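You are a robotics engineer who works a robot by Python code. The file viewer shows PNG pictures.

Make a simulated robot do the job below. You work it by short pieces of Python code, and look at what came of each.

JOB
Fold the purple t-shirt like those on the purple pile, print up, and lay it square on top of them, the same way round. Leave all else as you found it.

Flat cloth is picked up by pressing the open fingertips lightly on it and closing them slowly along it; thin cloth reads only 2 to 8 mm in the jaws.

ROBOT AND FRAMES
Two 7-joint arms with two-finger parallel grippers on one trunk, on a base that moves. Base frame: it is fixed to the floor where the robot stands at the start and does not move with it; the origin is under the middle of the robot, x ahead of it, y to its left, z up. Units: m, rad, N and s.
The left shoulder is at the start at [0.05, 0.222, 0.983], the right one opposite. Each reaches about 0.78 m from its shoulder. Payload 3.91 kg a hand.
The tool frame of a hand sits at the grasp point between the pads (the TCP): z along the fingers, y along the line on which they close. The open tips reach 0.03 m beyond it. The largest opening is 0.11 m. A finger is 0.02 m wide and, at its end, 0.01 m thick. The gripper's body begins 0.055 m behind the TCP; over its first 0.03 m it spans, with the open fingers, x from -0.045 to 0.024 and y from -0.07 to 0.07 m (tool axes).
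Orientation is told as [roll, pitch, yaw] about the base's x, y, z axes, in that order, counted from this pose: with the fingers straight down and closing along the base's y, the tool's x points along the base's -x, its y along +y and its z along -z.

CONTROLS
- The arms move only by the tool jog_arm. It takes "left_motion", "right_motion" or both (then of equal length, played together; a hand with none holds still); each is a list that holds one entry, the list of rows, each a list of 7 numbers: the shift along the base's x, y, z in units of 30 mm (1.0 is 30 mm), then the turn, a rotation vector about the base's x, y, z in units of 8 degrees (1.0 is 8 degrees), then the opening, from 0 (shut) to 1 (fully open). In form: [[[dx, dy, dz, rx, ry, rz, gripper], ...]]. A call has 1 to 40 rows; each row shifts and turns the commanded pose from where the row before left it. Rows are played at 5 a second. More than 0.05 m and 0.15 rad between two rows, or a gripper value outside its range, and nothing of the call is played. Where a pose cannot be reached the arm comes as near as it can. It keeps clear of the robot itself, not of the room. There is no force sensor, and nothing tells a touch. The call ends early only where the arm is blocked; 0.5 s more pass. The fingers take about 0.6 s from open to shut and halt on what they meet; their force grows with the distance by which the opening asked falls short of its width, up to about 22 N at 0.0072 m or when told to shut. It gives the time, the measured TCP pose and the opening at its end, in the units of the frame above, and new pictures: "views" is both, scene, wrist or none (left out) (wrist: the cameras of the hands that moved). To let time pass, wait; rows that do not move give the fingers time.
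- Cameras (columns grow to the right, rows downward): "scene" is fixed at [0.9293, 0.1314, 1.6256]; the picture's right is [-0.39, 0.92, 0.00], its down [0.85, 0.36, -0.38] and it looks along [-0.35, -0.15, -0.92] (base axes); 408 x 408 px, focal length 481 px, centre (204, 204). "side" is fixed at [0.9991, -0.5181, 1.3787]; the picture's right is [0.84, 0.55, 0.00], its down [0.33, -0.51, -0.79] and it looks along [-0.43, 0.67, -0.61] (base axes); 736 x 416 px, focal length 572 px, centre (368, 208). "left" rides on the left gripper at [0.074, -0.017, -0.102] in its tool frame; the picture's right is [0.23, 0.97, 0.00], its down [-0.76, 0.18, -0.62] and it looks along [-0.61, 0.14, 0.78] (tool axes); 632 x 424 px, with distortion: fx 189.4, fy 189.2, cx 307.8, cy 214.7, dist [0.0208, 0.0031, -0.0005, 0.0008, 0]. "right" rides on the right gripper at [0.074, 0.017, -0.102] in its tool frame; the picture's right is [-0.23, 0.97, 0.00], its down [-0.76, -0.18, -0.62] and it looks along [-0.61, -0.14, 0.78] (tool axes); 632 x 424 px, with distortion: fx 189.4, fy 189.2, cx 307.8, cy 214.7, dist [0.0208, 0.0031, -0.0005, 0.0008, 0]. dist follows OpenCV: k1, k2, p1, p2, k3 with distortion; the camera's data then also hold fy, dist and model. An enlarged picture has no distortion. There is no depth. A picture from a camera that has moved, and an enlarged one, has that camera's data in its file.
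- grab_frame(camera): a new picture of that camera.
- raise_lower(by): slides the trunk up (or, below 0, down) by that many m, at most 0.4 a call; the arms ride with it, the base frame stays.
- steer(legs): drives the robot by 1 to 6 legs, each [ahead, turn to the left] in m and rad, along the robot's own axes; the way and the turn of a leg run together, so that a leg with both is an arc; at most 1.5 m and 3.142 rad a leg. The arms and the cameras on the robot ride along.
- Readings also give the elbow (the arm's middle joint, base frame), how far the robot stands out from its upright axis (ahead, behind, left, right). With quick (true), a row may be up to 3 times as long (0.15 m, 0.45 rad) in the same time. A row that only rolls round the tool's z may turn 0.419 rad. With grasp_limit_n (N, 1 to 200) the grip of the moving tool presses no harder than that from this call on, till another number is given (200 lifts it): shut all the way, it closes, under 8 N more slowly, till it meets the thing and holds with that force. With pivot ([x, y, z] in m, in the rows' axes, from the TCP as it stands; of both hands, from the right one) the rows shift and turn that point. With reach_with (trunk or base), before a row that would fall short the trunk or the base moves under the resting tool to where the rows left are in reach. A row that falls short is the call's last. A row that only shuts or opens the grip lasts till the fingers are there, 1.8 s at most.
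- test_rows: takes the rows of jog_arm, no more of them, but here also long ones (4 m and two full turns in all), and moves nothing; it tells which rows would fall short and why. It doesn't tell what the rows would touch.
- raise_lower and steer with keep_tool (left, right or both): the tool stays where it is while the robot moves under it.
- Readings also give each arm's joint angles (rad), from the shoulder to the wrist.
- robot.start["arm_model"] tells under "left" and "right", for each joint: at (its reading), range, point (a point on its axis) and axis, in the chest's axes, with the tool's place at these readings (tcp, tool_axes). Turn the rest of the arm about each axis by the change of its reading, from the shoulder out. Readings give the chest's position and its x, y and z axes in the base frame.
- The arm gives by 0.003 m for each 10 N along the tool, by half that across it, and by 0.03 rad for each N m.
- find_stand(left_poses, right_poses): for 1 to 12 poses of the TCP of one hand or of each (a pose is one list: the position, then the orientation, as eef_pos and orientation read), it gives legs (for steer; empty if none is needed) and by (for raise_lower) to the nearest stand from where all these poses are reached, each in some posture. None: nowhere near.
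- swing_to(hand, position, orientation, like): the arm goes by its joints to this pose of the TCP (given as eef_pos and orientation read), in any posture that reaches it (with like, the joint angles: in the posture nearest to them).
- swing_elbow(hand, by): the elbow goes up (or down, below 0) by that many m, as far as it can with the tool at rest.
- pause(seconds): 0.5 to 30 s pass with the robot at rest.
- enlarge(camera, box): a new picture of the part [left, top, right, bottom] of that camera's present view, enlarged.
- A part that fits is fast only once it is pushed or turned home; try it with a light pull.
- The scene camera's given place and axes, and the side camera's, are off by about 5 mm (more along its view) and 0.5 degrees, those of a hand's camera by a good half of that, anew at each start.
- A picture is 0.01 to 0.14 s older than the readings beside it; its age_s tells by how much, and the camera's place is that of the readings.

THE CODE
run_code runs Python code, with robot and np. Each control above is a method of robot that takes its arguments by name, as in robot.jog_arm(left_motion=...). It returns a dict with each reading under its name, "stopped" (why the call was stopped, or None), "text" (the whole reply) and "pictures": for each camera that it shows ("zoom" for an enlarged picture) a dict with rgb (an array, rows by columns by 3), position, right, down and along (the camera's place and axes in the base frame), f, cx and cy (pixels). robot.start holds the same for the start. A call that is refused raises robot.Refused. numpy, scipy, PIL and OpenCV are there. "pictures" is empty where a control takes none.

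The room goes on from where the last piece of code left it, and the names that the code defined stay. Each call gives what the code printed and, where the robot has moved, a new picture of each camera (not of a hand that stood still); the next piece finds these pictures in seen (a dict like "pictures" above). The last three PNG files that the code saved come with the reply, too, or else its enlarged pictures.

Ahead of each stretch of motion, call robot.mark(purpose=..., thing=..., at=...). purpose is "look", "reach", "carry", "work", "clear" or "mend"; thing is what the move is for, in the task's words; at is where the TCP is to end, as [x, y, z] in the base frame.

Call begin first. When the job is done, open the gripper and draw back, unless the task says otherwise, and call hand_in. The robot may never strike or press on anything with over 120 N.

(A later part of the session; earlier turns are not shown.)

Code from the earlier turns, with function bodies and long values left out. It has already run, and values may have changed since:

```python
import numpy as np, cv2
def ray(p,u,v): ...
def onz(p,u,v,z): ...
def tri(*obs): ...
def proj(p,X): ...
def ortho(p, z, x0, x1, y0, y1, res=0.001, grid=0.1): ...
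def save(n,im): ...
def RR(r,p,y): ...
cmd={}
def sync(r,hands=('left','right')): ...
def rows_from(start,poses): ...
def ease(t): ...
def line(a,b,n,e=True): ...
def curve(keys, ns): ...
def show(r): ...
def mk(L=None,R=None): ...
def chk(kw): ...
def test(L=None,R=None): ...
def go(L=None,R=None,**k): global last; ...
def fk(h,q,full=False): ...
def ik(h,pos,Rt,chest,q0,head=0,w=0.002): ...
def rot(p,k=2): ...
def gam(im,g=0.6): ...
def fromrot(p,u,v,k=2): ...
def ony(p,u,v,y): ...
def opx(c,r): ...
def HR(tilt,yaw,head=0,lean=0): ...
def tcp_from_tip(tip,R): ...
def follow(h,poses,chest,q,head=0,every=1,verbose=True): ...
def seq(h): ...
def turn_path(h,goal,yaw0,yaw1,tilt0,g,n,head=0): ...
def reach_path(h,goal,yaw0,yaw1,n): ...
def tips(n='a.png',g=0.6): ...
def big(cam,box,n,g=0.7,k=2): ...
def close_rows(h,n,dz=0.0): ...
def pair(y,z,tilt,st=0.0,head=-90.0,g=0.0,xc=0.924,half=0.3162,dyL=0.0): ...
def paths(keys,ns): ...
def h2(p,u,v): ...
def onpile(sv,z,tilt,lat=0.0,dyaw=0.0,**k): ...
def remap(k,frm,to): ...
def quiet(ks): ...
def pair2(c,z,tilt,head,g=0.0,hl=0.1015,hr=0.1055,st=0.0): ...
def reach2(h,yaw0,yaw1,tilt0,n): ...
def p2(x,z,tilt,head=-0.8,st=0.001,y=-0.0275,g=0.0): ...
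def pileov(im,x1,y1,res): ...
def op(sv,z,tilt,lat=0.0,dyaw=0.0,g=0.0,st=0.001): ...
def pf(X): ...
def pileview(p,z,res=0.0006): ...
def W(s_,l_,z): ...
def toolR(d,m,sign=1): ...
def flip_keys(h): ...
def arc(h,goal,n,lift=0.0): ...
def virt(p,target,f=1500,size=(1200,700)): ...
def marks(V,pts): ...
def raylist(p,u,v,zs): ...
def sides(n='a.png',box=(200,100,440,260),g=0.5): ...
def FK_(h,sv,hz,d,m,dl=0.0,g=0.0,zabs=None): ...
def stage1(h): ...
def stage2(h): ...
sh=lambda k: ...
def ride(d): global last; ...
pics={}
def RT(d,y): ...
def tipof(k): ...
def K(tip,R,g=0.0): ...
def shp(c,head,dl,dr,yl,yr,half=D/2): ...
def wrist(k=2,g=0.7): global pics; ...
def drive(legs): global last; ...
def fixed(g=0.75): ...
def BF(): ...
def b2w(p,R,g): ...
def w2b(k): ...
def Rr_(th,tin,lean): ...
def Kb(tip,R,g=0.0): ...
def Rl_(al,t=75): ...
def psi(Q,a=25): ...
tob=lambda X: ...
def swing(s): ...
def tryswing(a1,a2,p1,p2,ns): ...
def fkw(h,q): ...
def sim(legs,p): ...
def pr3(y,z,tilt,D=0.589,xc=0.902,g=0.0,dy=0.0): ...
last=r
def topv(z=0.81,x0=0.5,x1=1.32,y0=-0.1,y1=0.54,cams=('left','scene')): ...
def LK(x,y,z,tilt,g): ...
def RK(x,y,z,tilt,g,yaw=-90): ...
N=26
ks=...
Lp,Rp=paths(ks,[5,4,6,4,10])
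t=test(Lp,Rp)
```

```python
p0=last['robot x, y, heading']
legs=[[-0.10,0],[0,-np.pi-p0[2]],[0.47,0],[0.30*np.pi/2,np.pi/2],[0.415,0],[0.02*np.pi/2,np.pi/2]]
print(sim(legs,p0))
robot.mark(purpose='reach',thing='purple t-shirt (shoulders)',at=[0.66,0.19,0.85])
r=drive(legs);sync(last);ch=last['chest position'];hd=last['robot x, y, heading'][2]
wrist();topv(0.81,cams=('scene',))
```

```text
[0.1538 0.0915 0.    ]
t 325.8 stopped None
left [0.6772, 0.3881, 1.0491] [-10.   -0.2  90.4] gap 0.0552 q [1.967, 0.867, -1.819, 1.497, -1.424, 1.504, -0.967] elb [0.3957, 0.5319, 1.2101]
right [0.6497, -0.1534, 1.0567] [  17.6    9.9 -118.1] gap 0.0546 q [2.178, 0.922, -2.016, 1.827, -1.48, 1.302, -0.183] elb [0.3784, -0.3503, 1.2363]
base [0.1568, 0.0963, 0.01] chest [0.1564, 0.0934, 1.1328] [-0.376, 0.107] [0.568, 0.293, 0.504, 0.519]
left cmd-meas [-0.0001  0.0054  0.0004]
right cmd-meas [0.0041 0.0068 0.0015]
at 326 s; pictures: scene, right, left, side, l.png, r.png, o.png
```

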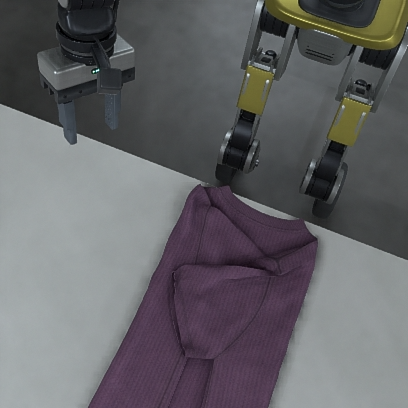

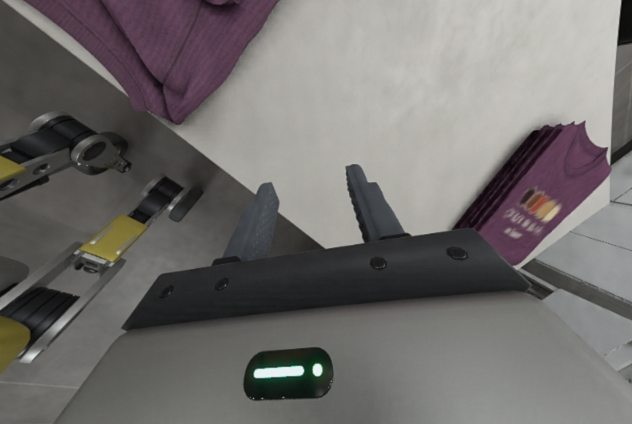

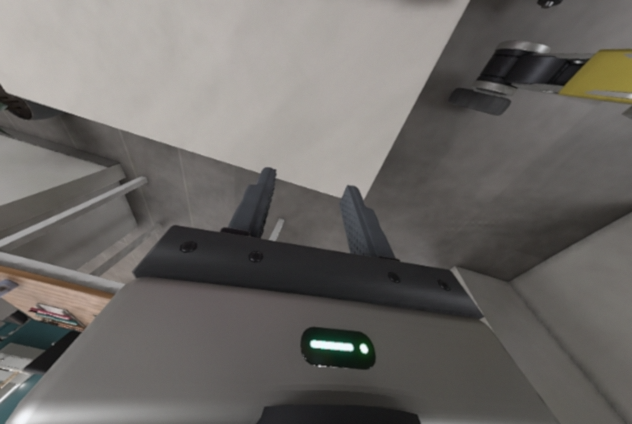

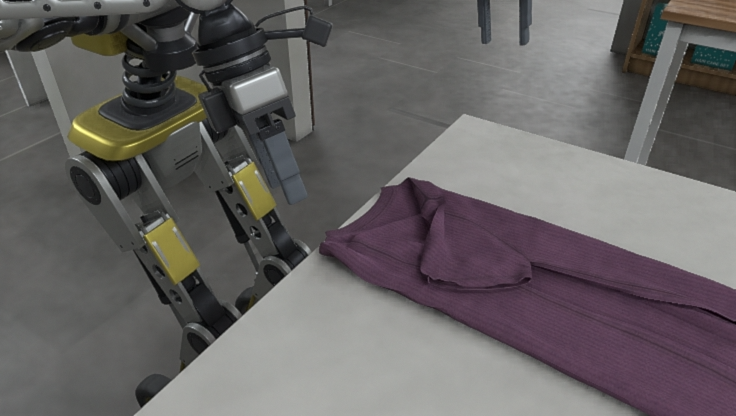

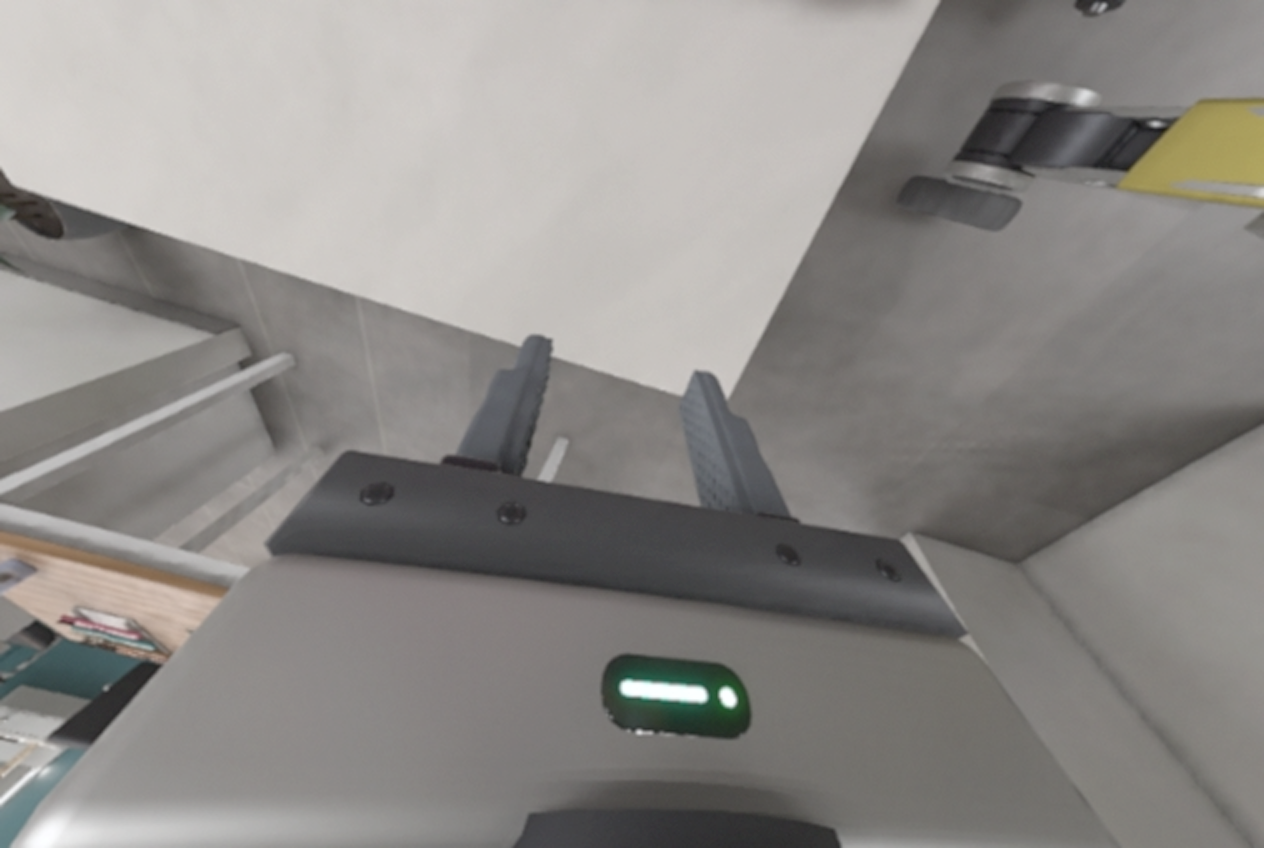

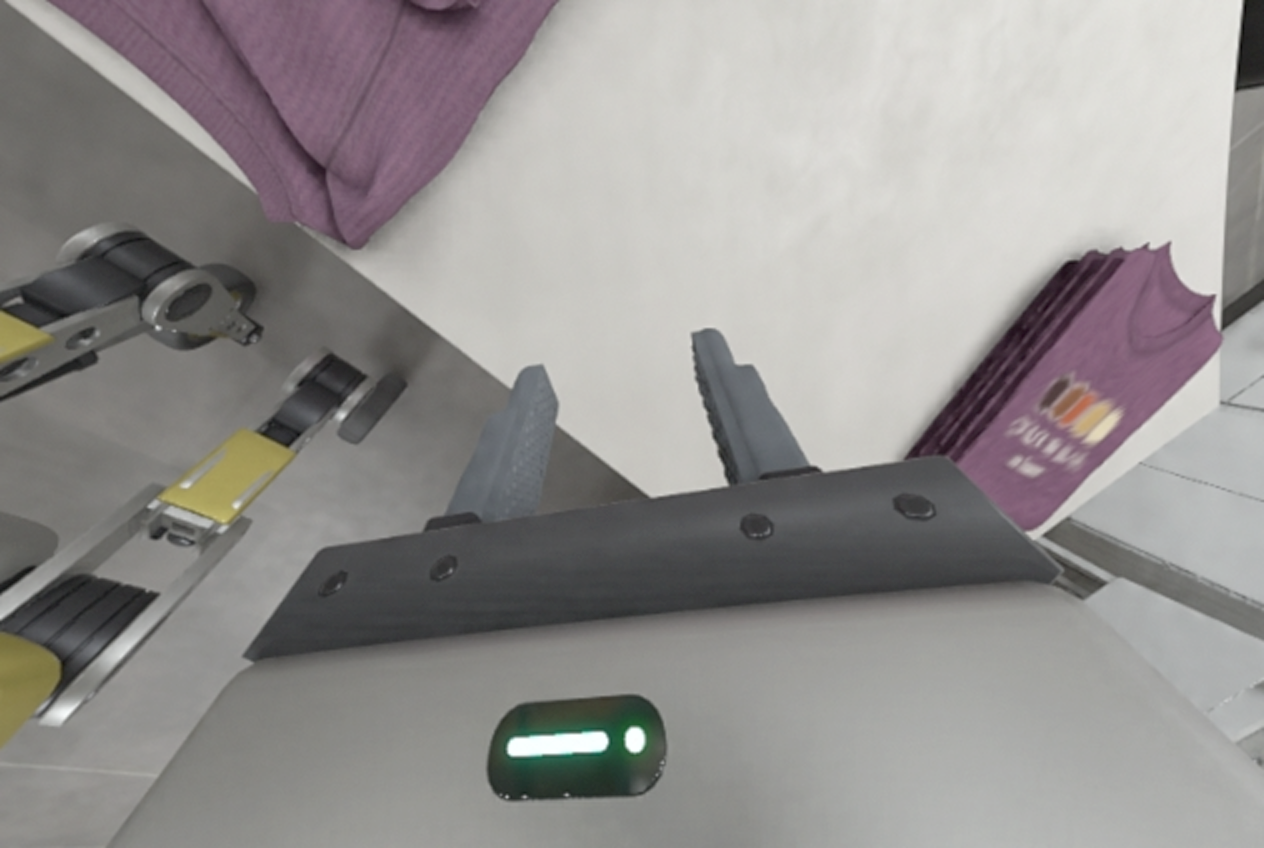

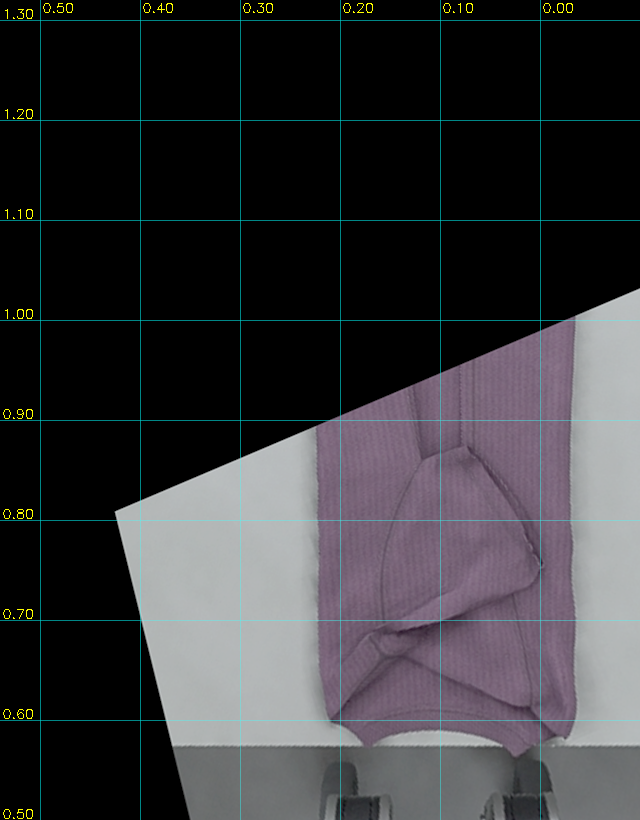

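```python
def L0(x,y,z,tilt,g,yaw=90,head=0,lean=0): return K([x,y,z],HR(tilt,yaw,head,lean),g)
def R0_(x,y,z,tilt,g,yaw=-270,head=0,lean=0): return K([x,y,z],HR(tilt,yaw,head,lean),g)
ks=[{'left':L0(0.705,0.26,0.95,10,0.2),'right':R0_(0.66,-0.09,0.96,15,0.25,-190)},
    {'left':L0(0.718,0.170,0.85,10,0.0),'right':R0_(0.66,-0.015,0.88,12,0.0,-262)},
    {'left':L0(0.708,0.166,0.819,10,0.0),'right':R0_(0.652,-0.008,0.85,10,0.0)},
    {'left':L0(0.660,0.174,0.814,10,0.0),'right':R0_(0.644,-0.005,0.82,10,0.0)},
    {'left':L0(0.640,0.184,0.8025,10,0.0),'right':R0_(0.640,-0.005,0.8025,10,0.0)}]
Lp,Rp=paths(ks,[10,10,3,5,4])
t=test(Lp,Rp)
kd={'left':L0(0.59,0.184,0.8025,10,0.0),'right':R0_(0.59,-0.005,0.8025,10,0.0)}
ku={'left':L0(0.575,0.19,0.86,25,0.2),'right':R0_(0.575,-0.008,0.86,25,0.2)}
kb={'left':L0(0.49,0.195,0.84,65,0.55),'right':R0_(0.49,-0.01,0.84,65,0.55)}
kg={'left':L0(0.565,0.195,0.80,78,0.55),'right':R0_(0.565,-0.01,0.80,78,0.55)}
print(quiet(ks+[kd,ku,kb,kg]))
if 'every row' in t['text']:
    robot.mark(purpose='work',thing='purple t-shirt (shoulders)',at=[0.585,0.184,0.832])
    r=go(Lp,Rp)
    for h in cmd: print(h,(cmd[h][0]-np.array(r[h+'_eef_pos'])).round(4))
    zs=big('side',[305,120,525,290],'b.png',0.6,1.7);zl=big('left',[150,0,480,230],'a.png',0.55,1.6)
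```

```text
left_motion 32 max step 0.0158 max turn 0.001
right_motion 32 max step 0.0118 max turn 0.126
every row is in reach
left hand would fall short: row 8, 9 (row 8: joint 3, 5, 6 at its end (1 is at the shoulder); short by 0.008 m and 0.052 rad; another posture of the arm reaches the last pose; with reach_with the robot looks for a place from which the rows are in reach)
right hand would fall short: row 8, 9 (row 8: joint 5, 7 at its end (1 is at the shoulder); short by 0.068 m and 0.454 rad; another posture of the arm reaches the last pose; with reach_with the robot looks for a place from which the rows are in reach)
t 332.7 stopped None
left [0.6354, 0.184, 0.8347] [-10.3  -0.1  90. ] gap 0.0 q [1.59, 0.415, -1.972, 1.614, -1.752, 1.117, -0.309] elb [0.4845, 0.4208, 1.1309]
right [0.6359, -0.0041, 0.8349] [-10.1   0.1  89.8] gap 0.0 q [1.726, 0.4, -2.166, 1.648, -1.649, 0.974, 2.861] elb [0.487, -0.2282, 1.1702]
base [0.1568, 0.0963, 0.01] chest [0.156, 0.0926, 1.1347] [-0.376, 0.107] [0.524, 0.293, 0.394, 0.394]
left [-0.0006  0.     -0.0027]
right [-0.0011 -0.0009 -0.0029]
at 333 s; pictures: scene, right, left, side, b.png, a.png
```

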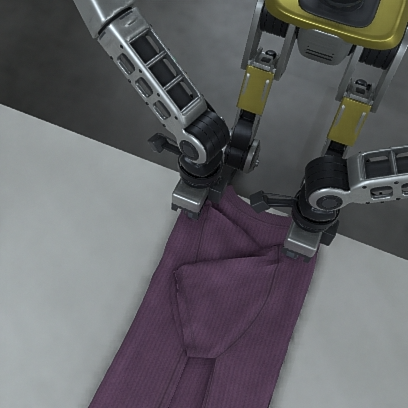

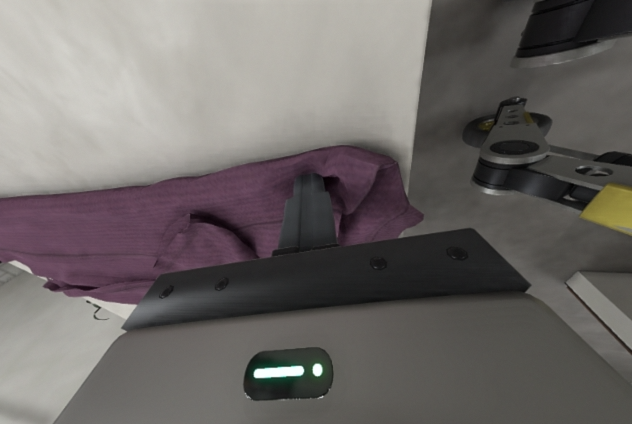

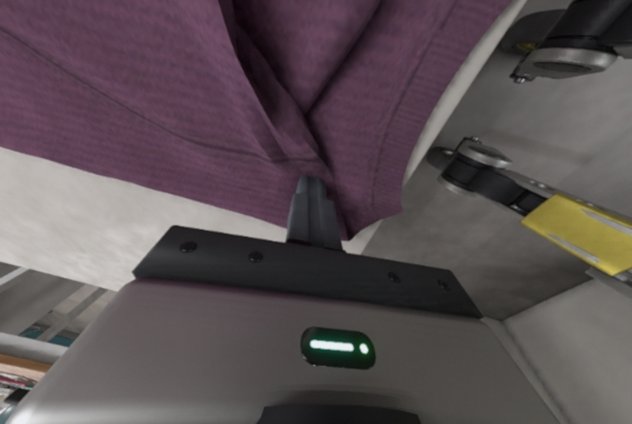

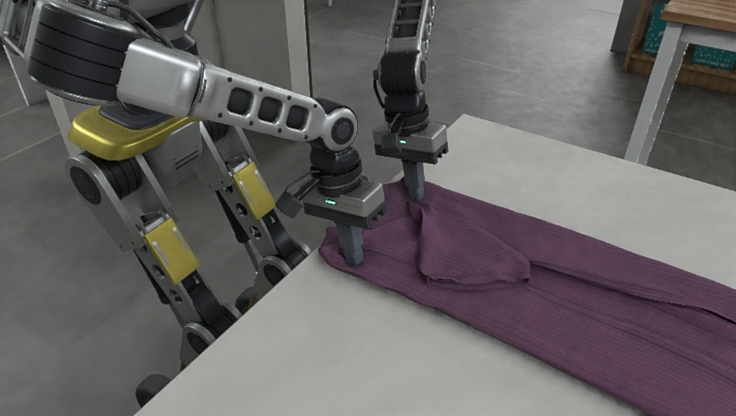

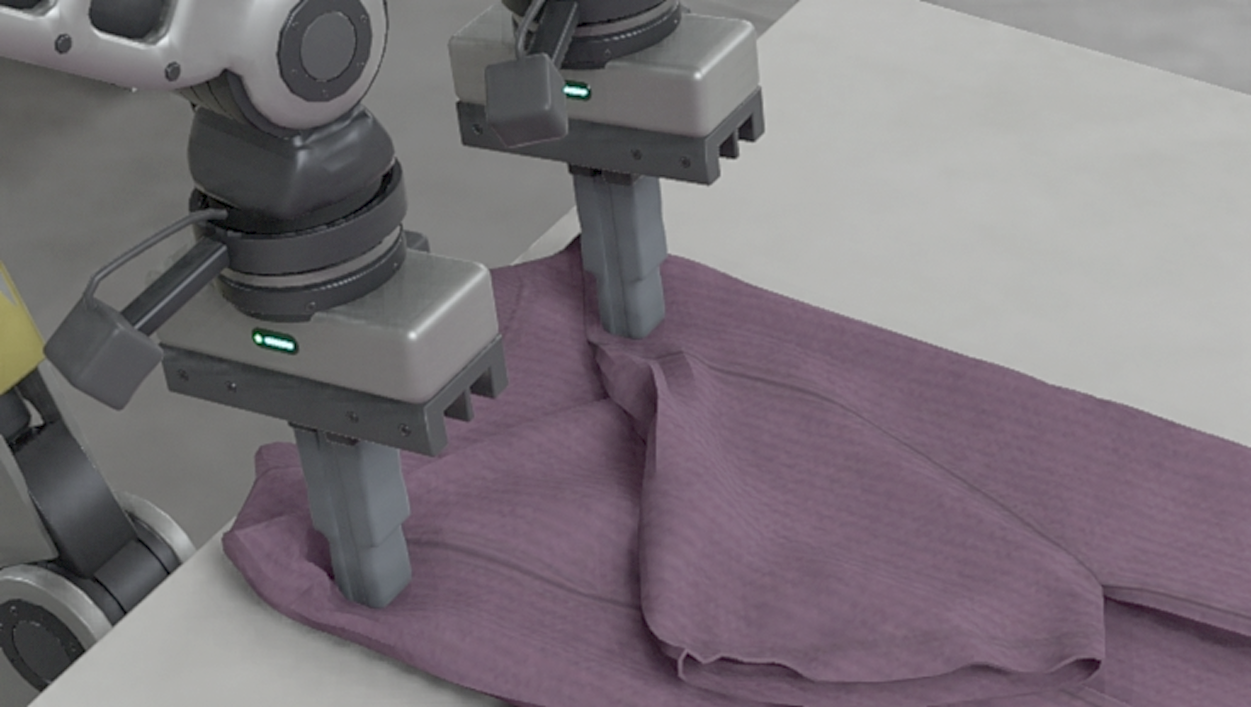

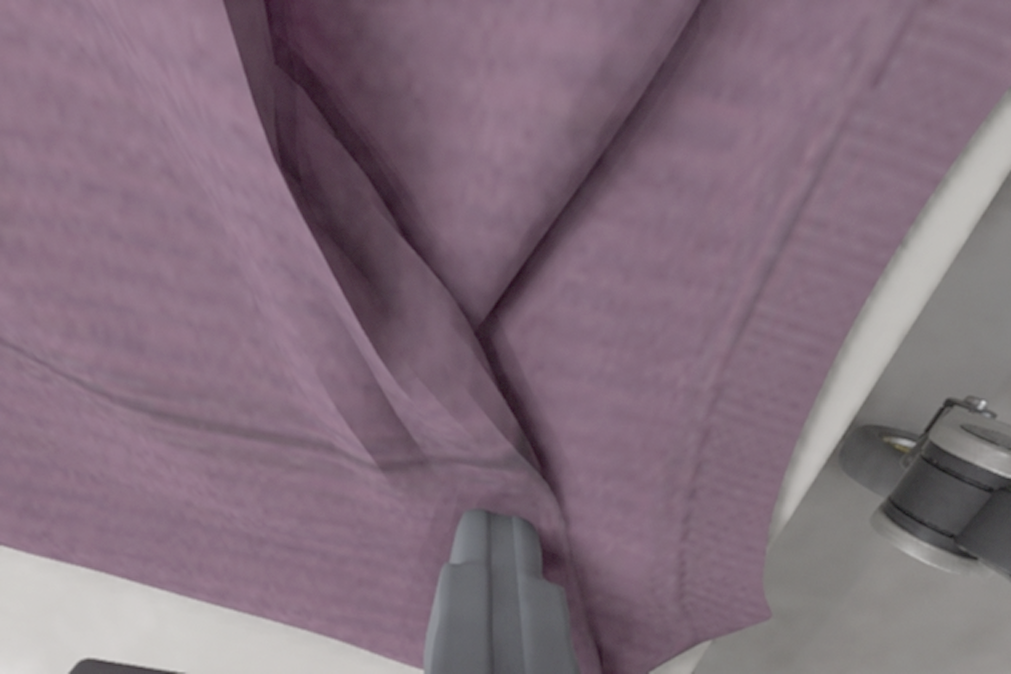

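```python
ql=np.array(last['left_joint angles']);qr=np.array(last['right_joint angles'])
def PP(x,z,tilt,g,hdg=15,yl=0.195,yr=-0.01,dxl=0.0): return {'left':L0(x+dxl,yl,z,tilt,g,90,-hdg),'right':R0_(x,yr,z,tilt,g,-270,hdg)}
for tl,hg in ((50,15),(50,25),(55,30),(45,20)):
    ks=[kd,PP(0.585,0.85,20,0.2,hg*0.3),PP(0.52,0.835,tl*0.9,0.5,hg*0.9),PP(0.575,0.80,tl,0.5,hg),PP(0.59,0.82,tl,0.0,hg),PP(0.56,1.0,35,0.0,hg*0.6)]
    Lp,Rp=paths(ks,[5,6,8,6,5,8]);print(tl,hg,robot.test_rows(**mk(Lp,Rp))['text'])
    q=ql.copy();q2=qr.copy()
    for a,b in list(zip(Lp,Rp))[:25]: q,e=ik('left',a[0],a[1],ch,q,hd);q2,e2=ik('right',b[0],b[1],ch,q2,hd)
    print(q.round(2),round(e,4),q2.round(2),round(e2,4))
```

```text
50 15 left hand would fall short: row 19, 21, 22, 23, 25 (row 19: joint 5 at its end (1 is at the shoulder); short by 0.003 m and 0.035 rad; another posture of the arm reaches the last pose; with reach_with the robot looks for a place from which the rows are in reach)
right hand would fall short: row 18, 19, 20, 22, 25 (row 18: joint 5, 7 at its end (1 is at the shoulder); short by 0.006 m and 0.035 rad; another posture of the arm reaches the last pose; with reach_with the robot looks for a place from which the rows are in reach)
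[ 1.8   0.24 -2.57  2.22 -2.86  1.19  0.78] 0.0241 [ 1.11  0.83 -1.73  2.24 -2.86  1.19  3.  ] 0.0325
50 25 left hand would fall short: row 19, 20, 21, 24 (row 19: joint 5 at its end (1 is at the shoulder); short by 0.005 m and 0.052 rad; another posture of the arm reaches the last pose; with reach_with the robot looks for a place from which the rows are in reach)
right hand would fall short: row 19, 20, 22, 24 (row 19: joint 4, 5, 7 at its end (1 is at the shoulder); short by 0.005 m and 0.052 rad; another posture of the arm reaches the last pose; with reach_with the robot looks for a place from which the rows are in reach)
[-0.18  0.18 -0.26  2.22 -2.86  1.12 -1.7 ] 0.0104 [-0.22  0.13 -0.2   2.23 -2.86  1.13  1.38] 0.0098
55 30 left hand would fall short: row 18, 19, 20, 21 (row 18: joint 5 at its end (1 is at the shoulder); short by 0.009 m and 0.07 rad; another posture of the arm reaches the last pose; with reach_with the robot looks for a place from which the rows are in reach)
right hand would fall short: row 18, 19, 20, 22 (row 18: joint 5 at its end (1 is at the shoulder); short by 0.01 m and 0.07 rad; another posture of the arm reaches the last pose; with reach_with the robot looks for a place from which the rows are in reach)
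[-0.28 -0.11 -0.07  2.21 -2.78  1.1  -2.15] 0.0 [-0.29 -0.13 -0.03  2.22 -2.77  1.11  0.97] 0.0
45 20 left hand would fall short: row 21, 22, 23, 24 (row 21: joint 5 at its end (1 is at the shoulder); short by 0.007 m and 0.017 rad; another posture of the arm reaches the last pose; with reach_with the robot looks for a place from which the rows are in reach)
right hand would fall short: row 20, 22, 25 (row 20: joint 5, 7 at its end (1 is at the shoulder); short by 0.007 m and 0.017 rad; another posture of the arm reaches the last pose; with reach_with the robot looks for a place from which the rows are in reach)
[ 1.    0.84 -1.62  2.22 -2.86  1.12 -0.3 ] 0.0123 [ 0.9   0.88 -1.52  2.24 -2.86  1.13  2.79] 0.0133
at 333 s; pictures: scene, side
```

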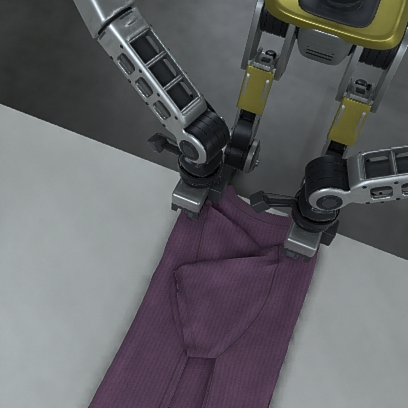

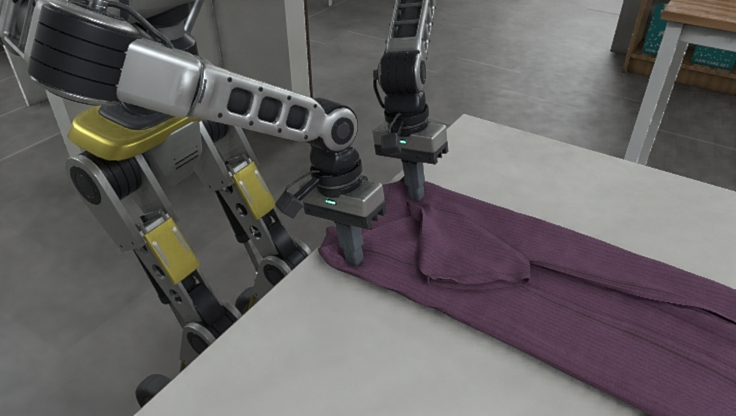

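```python
for dx,tl,hg in ((0.05,48,20),(0.08,50,15),(0.12,50,12),(0.12,58,15)):
    ks=[PP(0.59+dx,0.85,12,0,0),PP(0.585+dx,0.85,20,0.2,hg*0.3),PP(0.52+dx,0.835,tl*0.9,0.5,hg*0.9),PP(0.575+dx,0.79,tl,0.5,hg),PP(0.59+dx,0.82,tl,0.0,hg),PP(0.56+dx,1.0,35,0.0,hg*0.6)]
    Lp,Rp=paths(ks,[5,6,8,6,5,8]);print(dx,tl,hg,robot.test_rows(**mk(Lp,Rp))['text'])
    q=ql.copy();q2=qr.copy()
    for a,b in list(zip(Lp,Rp))[:25]: q,e=ik('left',a[0],a[1],ch,q,hd);q2,e2=ik('right',b[0],b[1],ch,q2,hd)
    print(q.round(2),round(e,4),q2.round(2),round(e2,4))
```

```text
0.05 48 20 left hand would fall short: row 21, 22, 23, 24 (row 21: joint 5 at its end (1 is at the shoulder); short by 0.012 m and 0.017 rad; another posture of the arm reaches the last pose; with reach_with the robot looks for a place from which the rows are in reach)
right hand would fall short: row 21, 23, 25 (row 21: joint 5, 7 at its end (1 is at the shoulder); short by 0.013 m and 0.017 rad; another posture of the arm reaches the last pose; with reach_with the robot looks for a place from which the rows are in reach)
[ 0.61  0.76 -1.14  2.04 -2.86  1.03 -0.66] 0.0118 [ 0.51  0.76 -1.03  2.06 -2.86  1.04  2.41] 0.0124
0.08 50 15 left hand would fall short: row 21, 22, 23, 24, 25 (row 21: joint 5 at its end (1 is at the shoulder); short by 0.011 m and 0.017 rad; another posture of the arm reaches the last pose; with reach_with the robot looks for a place from which the rows are in reach)
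right hand would fall short: row 20, 21, 23, 25 (row 20: joint 5, 7 at its end (1 is at the shoulder); short by 0.004 m and 0.017 rad; another posture of the arm reaches the last pose; with reach_with the robot looks for a place from which the rows are in reach)
[ 1.34  0.67 -1.96  1.95 -2.86  0.98  0.02] 0.016 [ 1.18  0.74 -1.76  1.96 -2.86  1.    3.  ] 0.0171
0.12 50 12 left hand would fall short: row 23, 24, 25 (row 23: joint 5 at its end (1 is at the shoulder); short by 0.008 m and 0.017 rad; another posture of the arm reaches the last pose; with reach_with the robot looks for a place from which the rows are in reach)
right hand would fall short: row 23, 25 (row 23: joint 5, 7 at its end (1 is at the shoulder); short by 0.017 m and 0.035 rad; another posture of the arm reaches the last pose; with reach_with the robot looks for a place from which the rows are in reach)
[ 1.51  0.52 -2.18  1.8  -2.86  0.9   0.26] 0.0073 [ 1.16  0.68 -1.72  1.82 -2.86  0.97  3.  ] 0.0099
0.12 58 15 left hand would fall short: row 19, 20, 21, 22, 23, 24, 25 (row 19: joint 5 at its end (1 is at the shoulder); short by 0.005 m and 0.07 rad; another posture of the arm reaches the last pose; with reach_with the robot looks for a place from which the rows are in reach)
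right hand would fall short: row 19, 20, 21, 22, 24 (row 19: joint 5, 7 at its end (1 is at the shoulder); short by 0.007 m and 0.07 rad; another posture of the arm reaches the last pose; with reach_with the robot looks for a place from which the rows are in reach)
[ 1.75  0.21 -2.57  1.8  -2.86  0.92  0.71] 0.036 [ 0.02 -0.4   0.17  1.82 -2.86  0.88  0.83] 0.0199
at 333 s; pictures: scene, side
```

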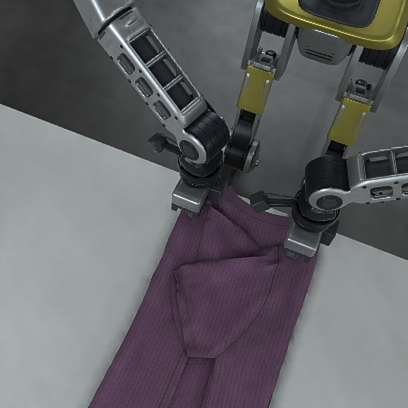

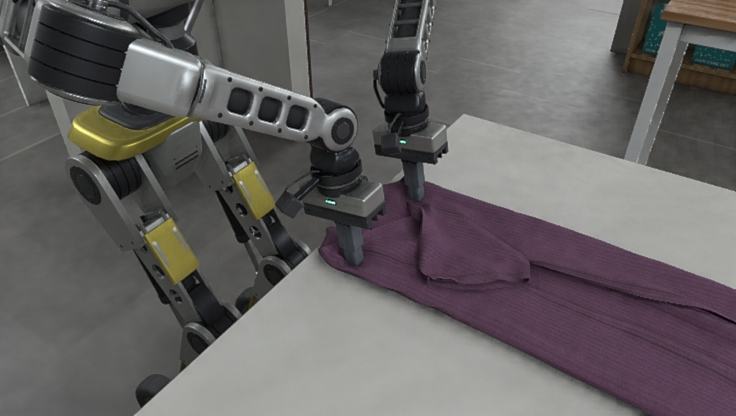

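```python
for dz,tl,hg in ((0.08,48,20),(0.12,50,20),(0.15,50,15),(0.15,58,20)):
    ks=[PP(0.59,0.85+dz,12,0,0),PP(0.585,0.85+dz,20,0.2,hg*0.3),PP(0.52,0.835+dz,tl*0.9,0.5,hg*0.9),PP(0.575,0.79+dz,tl,0.5,hg),PP(0.59,0.82+dz,tl,0.0,hg),PP(0.58,1.0+dz,35,0.0,hg*0.6)]
    Lp,Rp=paths(ks,[5,6,8,6,5,8]);print(dz,tl,hg,robot.test_rows(**mk(Lp,Rp))['text'])
    q=ql.copy();q2=qr.copy()
    for a,b in list(zip(Lp,Rp))[:25]: q,e=ik('left',a[0],a[1],ch,q,hd);q2,e2=ik('right',b[0],b[1],ch,q2,hd)
    print(q.round(2),round(e,4),q2.round(2),round(e2,4))
```

```text
0.08 48 20 left hand would fall short: row 17, 18, 19 (row 17: joint 4 at its end (1 is at the shoulder); short by 0.003 m and 0.017 rad; another posture of the arm reaches the last pose; with reach_with the robot looks for a place from which the rows are in reach)
right hand would fall short: row 17, 18, 19 (row 17: joint 4, 7 at its end (1 is at the shoulder); short by 0.006 m and 0.035 rad; another posture of the arm reaches the last pose; with reach_with the robot looks for a place from which the rows are in reach)
[ 1.5   0.82 -2.01  2.38 -2.86  1.15  0.03] 0.0004 [ 1.09  0.92 -1.58  2.4  -2.86  1.23  2.89] 0.0006
0.12 50 20 left hand would fall short: row 17, 18, 19, 20, 21, 22, 23 (row 17: joint 4 at its end (1 is at the shoulder); short by 0.007 m and 0.035 rad; another posture of the arm reaches the last pose; with reach_with the robot looks for a place from which the rows are in reach)
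right hand would fall short: row 17, 18, 19, 20, 21, 22, 23 (row 17: joint 4, 7 at its end (1 is at the shoulder); short by 0.01 m and 0.052 rad; another posture of the arm reaches the last pose; with reach_with the robot looks for a place from which the rows are in reach)
[ 1.78  0.78 -2.17  2.45 -2.79  1.13  0.16] 0.0 [ 1.11  0.94 -1.48  2.47 -2.78  1.29  2.85] 0.0
0.15 50 15 left hand would fall short: row 17, 18, 19, 20, 21, 22, 23 (row 17: joint 4 at its end (1 is at the shoulder); short by 0.005 m and 0.017 rad; another posture of the arm reaches the last pose; with reach_with the robot looks for a place from which the rows are in reach)
right hand would fall short: row 17, 18, 19, 20, 21, 22, 23, 24 (row 17: joint 4, 7 at its end (1 is at the shoulder); short by 0.007 m and 0.035 rad; another posture of the arm reaches the last pose; with reach_with the robot looks for a place from which the rows are in reach)
[ 1.92  0.71 -2.17  2.48 -2.64  1.21  0.27] 0.0 [ 1.16  0.87 -1.4   2.5  -2.7   1.47  2.9 ] 0.0
0.15 58 20 left hand would fall short: row 17, 18, 19, 20, 21, 22, 23, 24, 25, 26, 27 (row 17: joint 4 at its end (1 is at the shoulder); short by 0.015 m and 0.087 rad; another posture of the arm reaches the last pose; with reach_with the robot looks for a place from which the rows are in reach)
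right hand would fall short: row 16, 17, 18, 19, 20, 21, 22, 23, 24, 25, 26, 27, 28, 29, 30 (row 16: joint 4, 7 at its end (1 is at the shoulder); short by 0.005 m and 0.017 rad; another posture of the arm reaches the last pose; with reach_with the robot looks for a place from which the rows are in reach)
[ 1.17  0.94 -1.5   2.51 -2.86  1.28 -0.25] 0.0059 [ 1.03  0.96 -1.36  2.51 -2.86  1.28  2.82] 0.0082
at 333 s; pictures: scene, side
```

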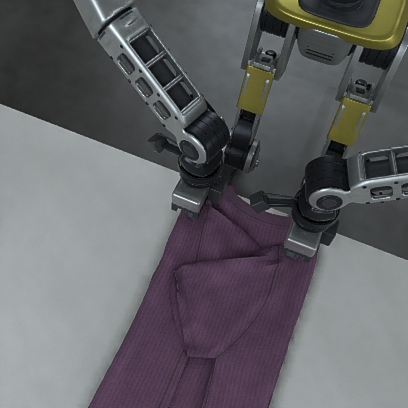

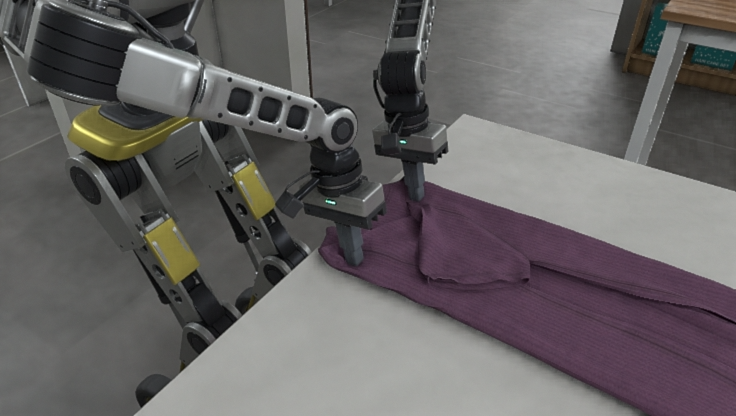

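```python
def lowK(h,low,tilt,g,hg,dz=0):
    # pose from the place of the lower (near) fingertip
    R=HR(tilt,90,-hg) if h=='left' else HR(tilt,-270,hg)
    m=-R.apply([0,1,0])
    return K(np.array(low)+[0,0,dz]+m*g*0.055,R,g)
def LW(x,z,tilt,g,hg,dz=0,yl=0.198,yr=-0.012,dxl=0): return {'left':lowK('left',[x+dxl,yl,z],tilt,g,hg,dz),'right':lowK('right',[x,yr,z],tilt,g,hg,dz)}
for dz,tl,hg in ((0,40,30),(0,45,40),(0,50,45),(0,36,20),(0.08,45,25),(0.08,50,30),(0.12,48,20)):
    ks=[PP(0.59,0.835+dz,10,0,0),LW(0.508,0.82,8,0.9,hg*0.5,dz),LW(0.525,0.78,tl*0.6,0.9,hg*0.9,dz),LW(0.563,0.757,tl,0.9,hg,dz),LW(0.566,0.808,tl,0.7,hg,dz),LW(0.578,0.812,tl,0.0,hg,dz),PP(0.60,1.0+dz,25,0.0,hg*0.6)]
    Lp,Rp=paths(ks,[3,6,6,6,5,5,8]);print(dz,tl,hg,robot.test_rows(**mk(Lp,Rp))['text'])
    q=ql.copy();q2=qr.copy()
    for a,b in list(zip(Lp,Rp))[:21]: q,e=ik('left',a[0],a[1],ch,q,hd);q2,e2=ik('right',b[0],b[1],ch,q2,hd)
    print(q.round(2),round(e,4),q2.round(2),round(e2,4))
```

```text
0 40 30 every row is in reach
[ 1.41  0.73 -2.06  2.09 -2.77  0.85 -0.18] 0.0 [ 1.43  0.75 -2.09  2.11 -2.79  0.85  3.  ] 0.0
0 45 40 every row is in reach
[ 1.31  0.84 -1.98  2.1  -2.86  0.67 -0.36] 0.0 [ 1.28  0.88 -1.95  2.11 -2.86  0.68  2.76] 0.0001
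0 50 45 every row is in reach
[ 1.07  0.94 -1.73  2.09 -2.86  0.56 -0.61] 0.0001 [ 1.02  0.97 -1.69  2.11 -2.86  0.56  2.52] 0.0001
0 36 20 every row is in reach
[ 1.46  0.64 -2.08  2.07 -2.66  0.98 -0.03] 0.0 [ 1.33  0.72 -1.93  2.08 -2.67  1.04  3.  ] 0.0
0.08 45 25 every row is in reach
[ 1.56  0.8  -2.    2.29 -2.7   1.01 -0.11] 0.0 [ 1.52  0.85 -1.95  2.31 -2.71  1.03  3.  ] 0.0
0.08 50 30 every row is in reach
[ 1.49  0.88 -1.98  2.32 -2.85  0.92 -0.15] 0.0 [ 1.48  0.92 -1.97  2.33 -2.86  0.92  2.99] 0.0
0.12 48 20 every row is in reach
[ 1.66  0.8  -1.97  2.37 -2.66  1.13 -0.01] 0.0 [ 1.47  0.87 -1.78  2.39 -2.66  1.2   3.  ] 0.0
at 333 s; pictures: scene, side
```

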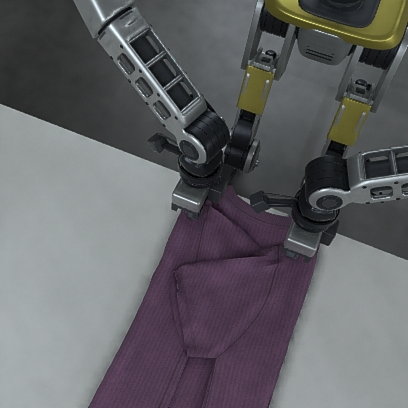

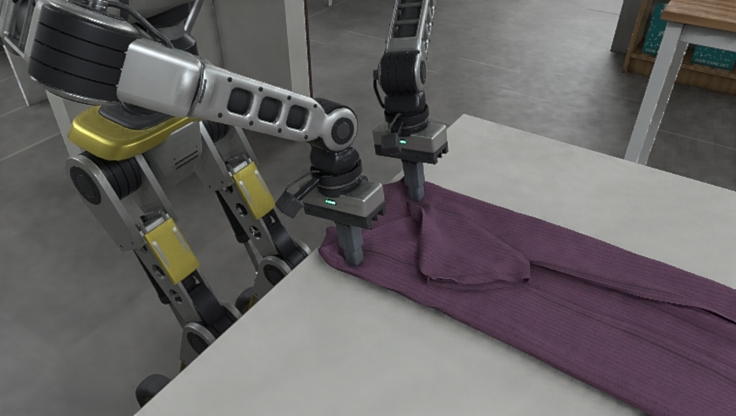

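```python
kd={'left':L0(0.587,0.184,0.8028,10,0.0),'right':R0_(0.587,-0.005,0.8028,10,0.0)}
Lp=line(cmd['left'],kd['left'],10);Rp=line(cmd['right'],kd['right'],10)
k1=PP(0.587,0.845,10,0.1,3,0.186,-0.005);k2=LW(0.50,0.842,10,0.9,18,0,0.21,-0.03)
Lp+=curve([kd['left'],k1['left'],k2['left']],[4,6]);Rp+=curve([kd['right'],k1['right'],k2['right']],[4,6])
t=test(Lp,Rp)
if 'every row' in t['text']:
    r=go(Lp,Rp)
    zs=big('side',[270,130,490,300],'b.png',0.6,1.7);wrist()
```

```text
left_motion 20 max step 0.0144 max turn 0.044
right_motion 20 max step 0.0144 max turn 0.044
every row is in reach
t 337.1 stopped None
left [0.5393, 0.1948, 0.8811] [-10.4   0.   71.9] gap 0.0989 q [1.742, 0.599, -2.004, 2.089, -1.792, 1.141, -0.358] elb [0.4547, 0.4701, 1.1692]
right [0.5417, -0.0162, 0.8811] [-10.2   0.  107.9] gap 0.0988 q [1.688, 0.67, -1.941, 2.107, -1.819, 1.196, 2.756] elb [0.4547, -0.2972, 1.1554]
base [0.1568, 0.0963, 0.01] chest [0.1573, 0.0926, 1.1336] [-0.376, 0.107] [0.448, 0.293, 0.443, 0.459]
at 337 s; pictures: scene, right, left, side, b.png, l.png, r.png
```

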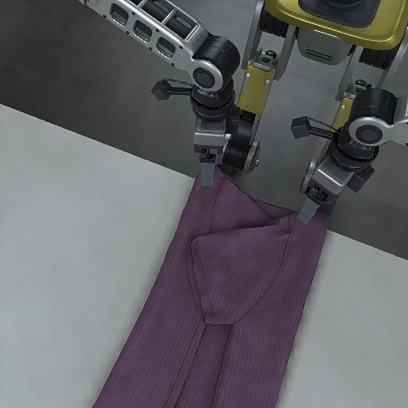

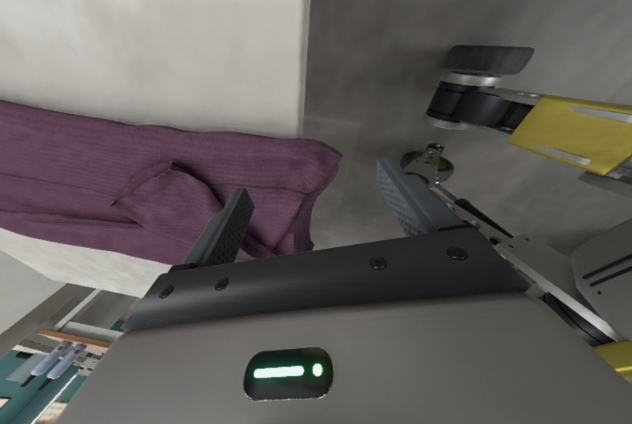

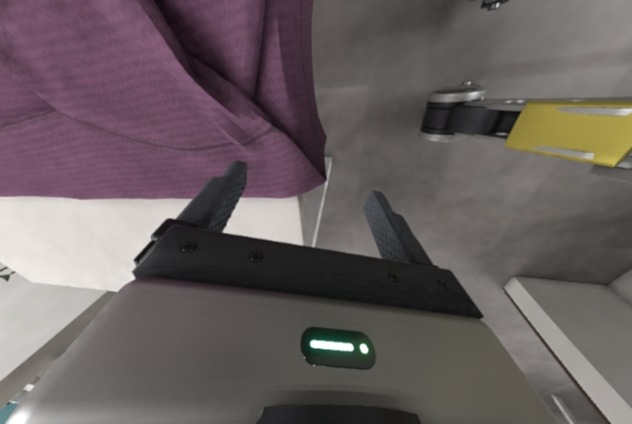

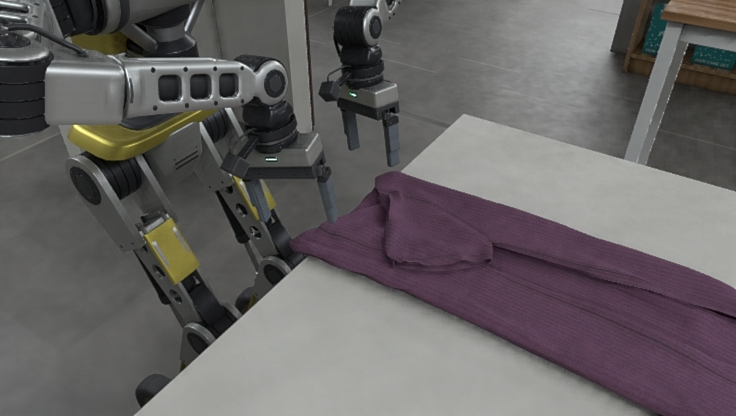

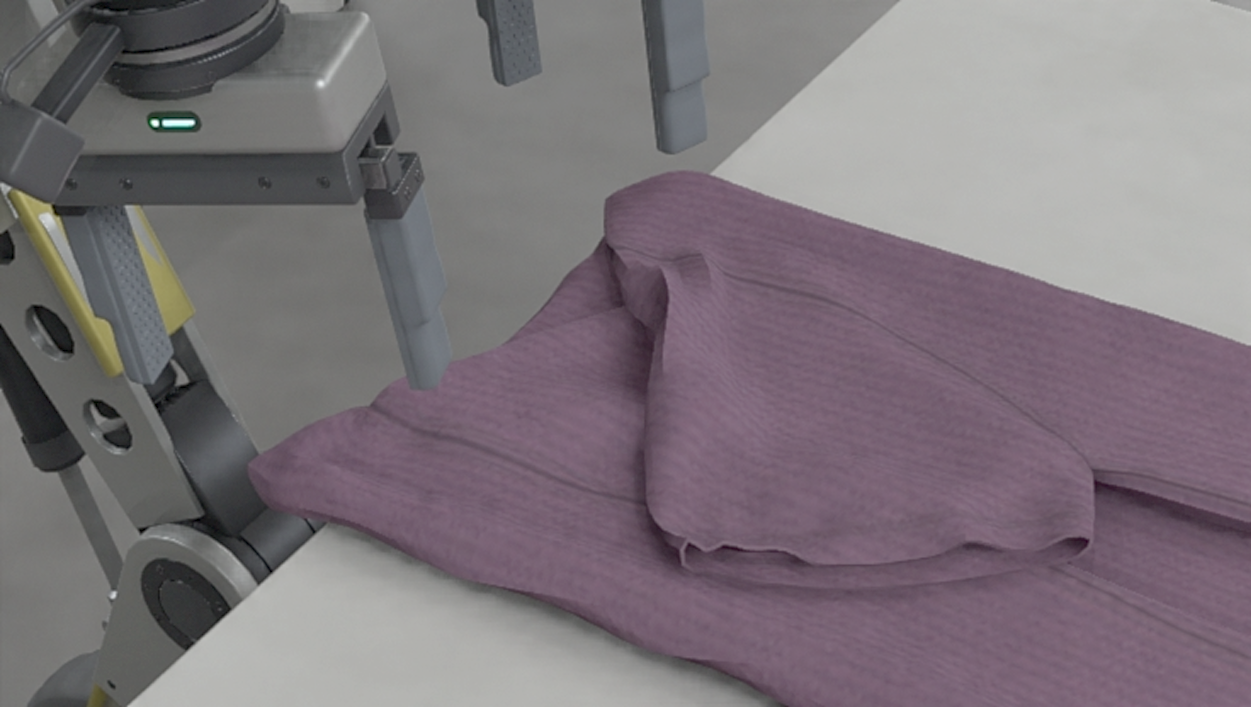

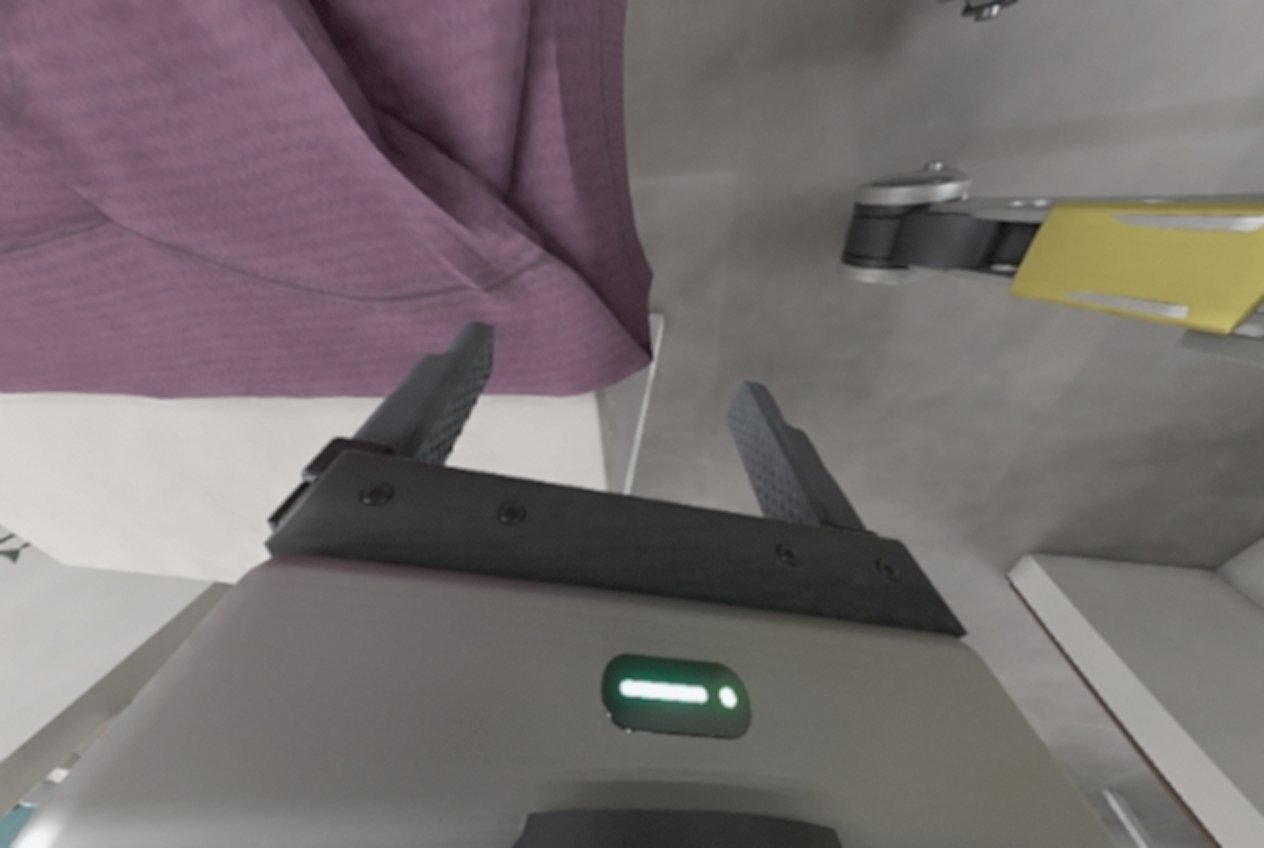

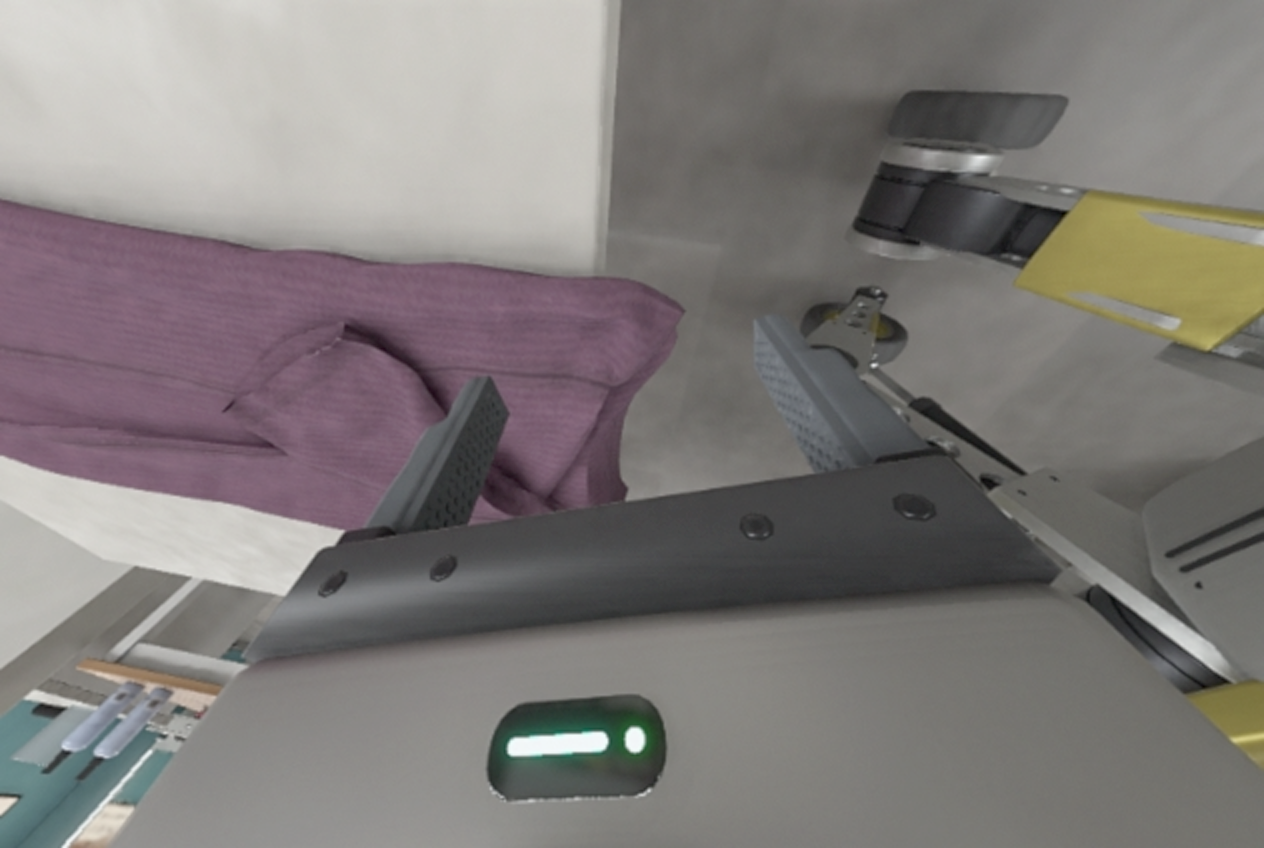

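```python
zc=big('scene',[170,140,350,260],'a.png',0.55,2.6)
zl=big('left',[230,80,400,230],'b.png',0.5,1.8)
zr=big('right',[250,110,400,265],'c.png',0.5,1.8)
print(zc['rgb'].shape)
pl_=pics['left'];pr_=pics['right']
print('B corner',tri((pr_,684/2,312/2),(zs,250/1.7,467/1.7)))
print('edge L',onz(pl_,597/2,400/2,0.80),'edge R',onz(pr_,595/2,260/2,0.80))
```

```text
(408, 408, 3)
B corner (array([ 0.524 , -0.0164,  0.7912]), [0.0014, 0.0014])
edge L [0.5683 0.238  0.8   ] edge R [ 0.5681 -0.0394  0.8   ]
at 337 s; pictures: a.png, b.png, c.png
```

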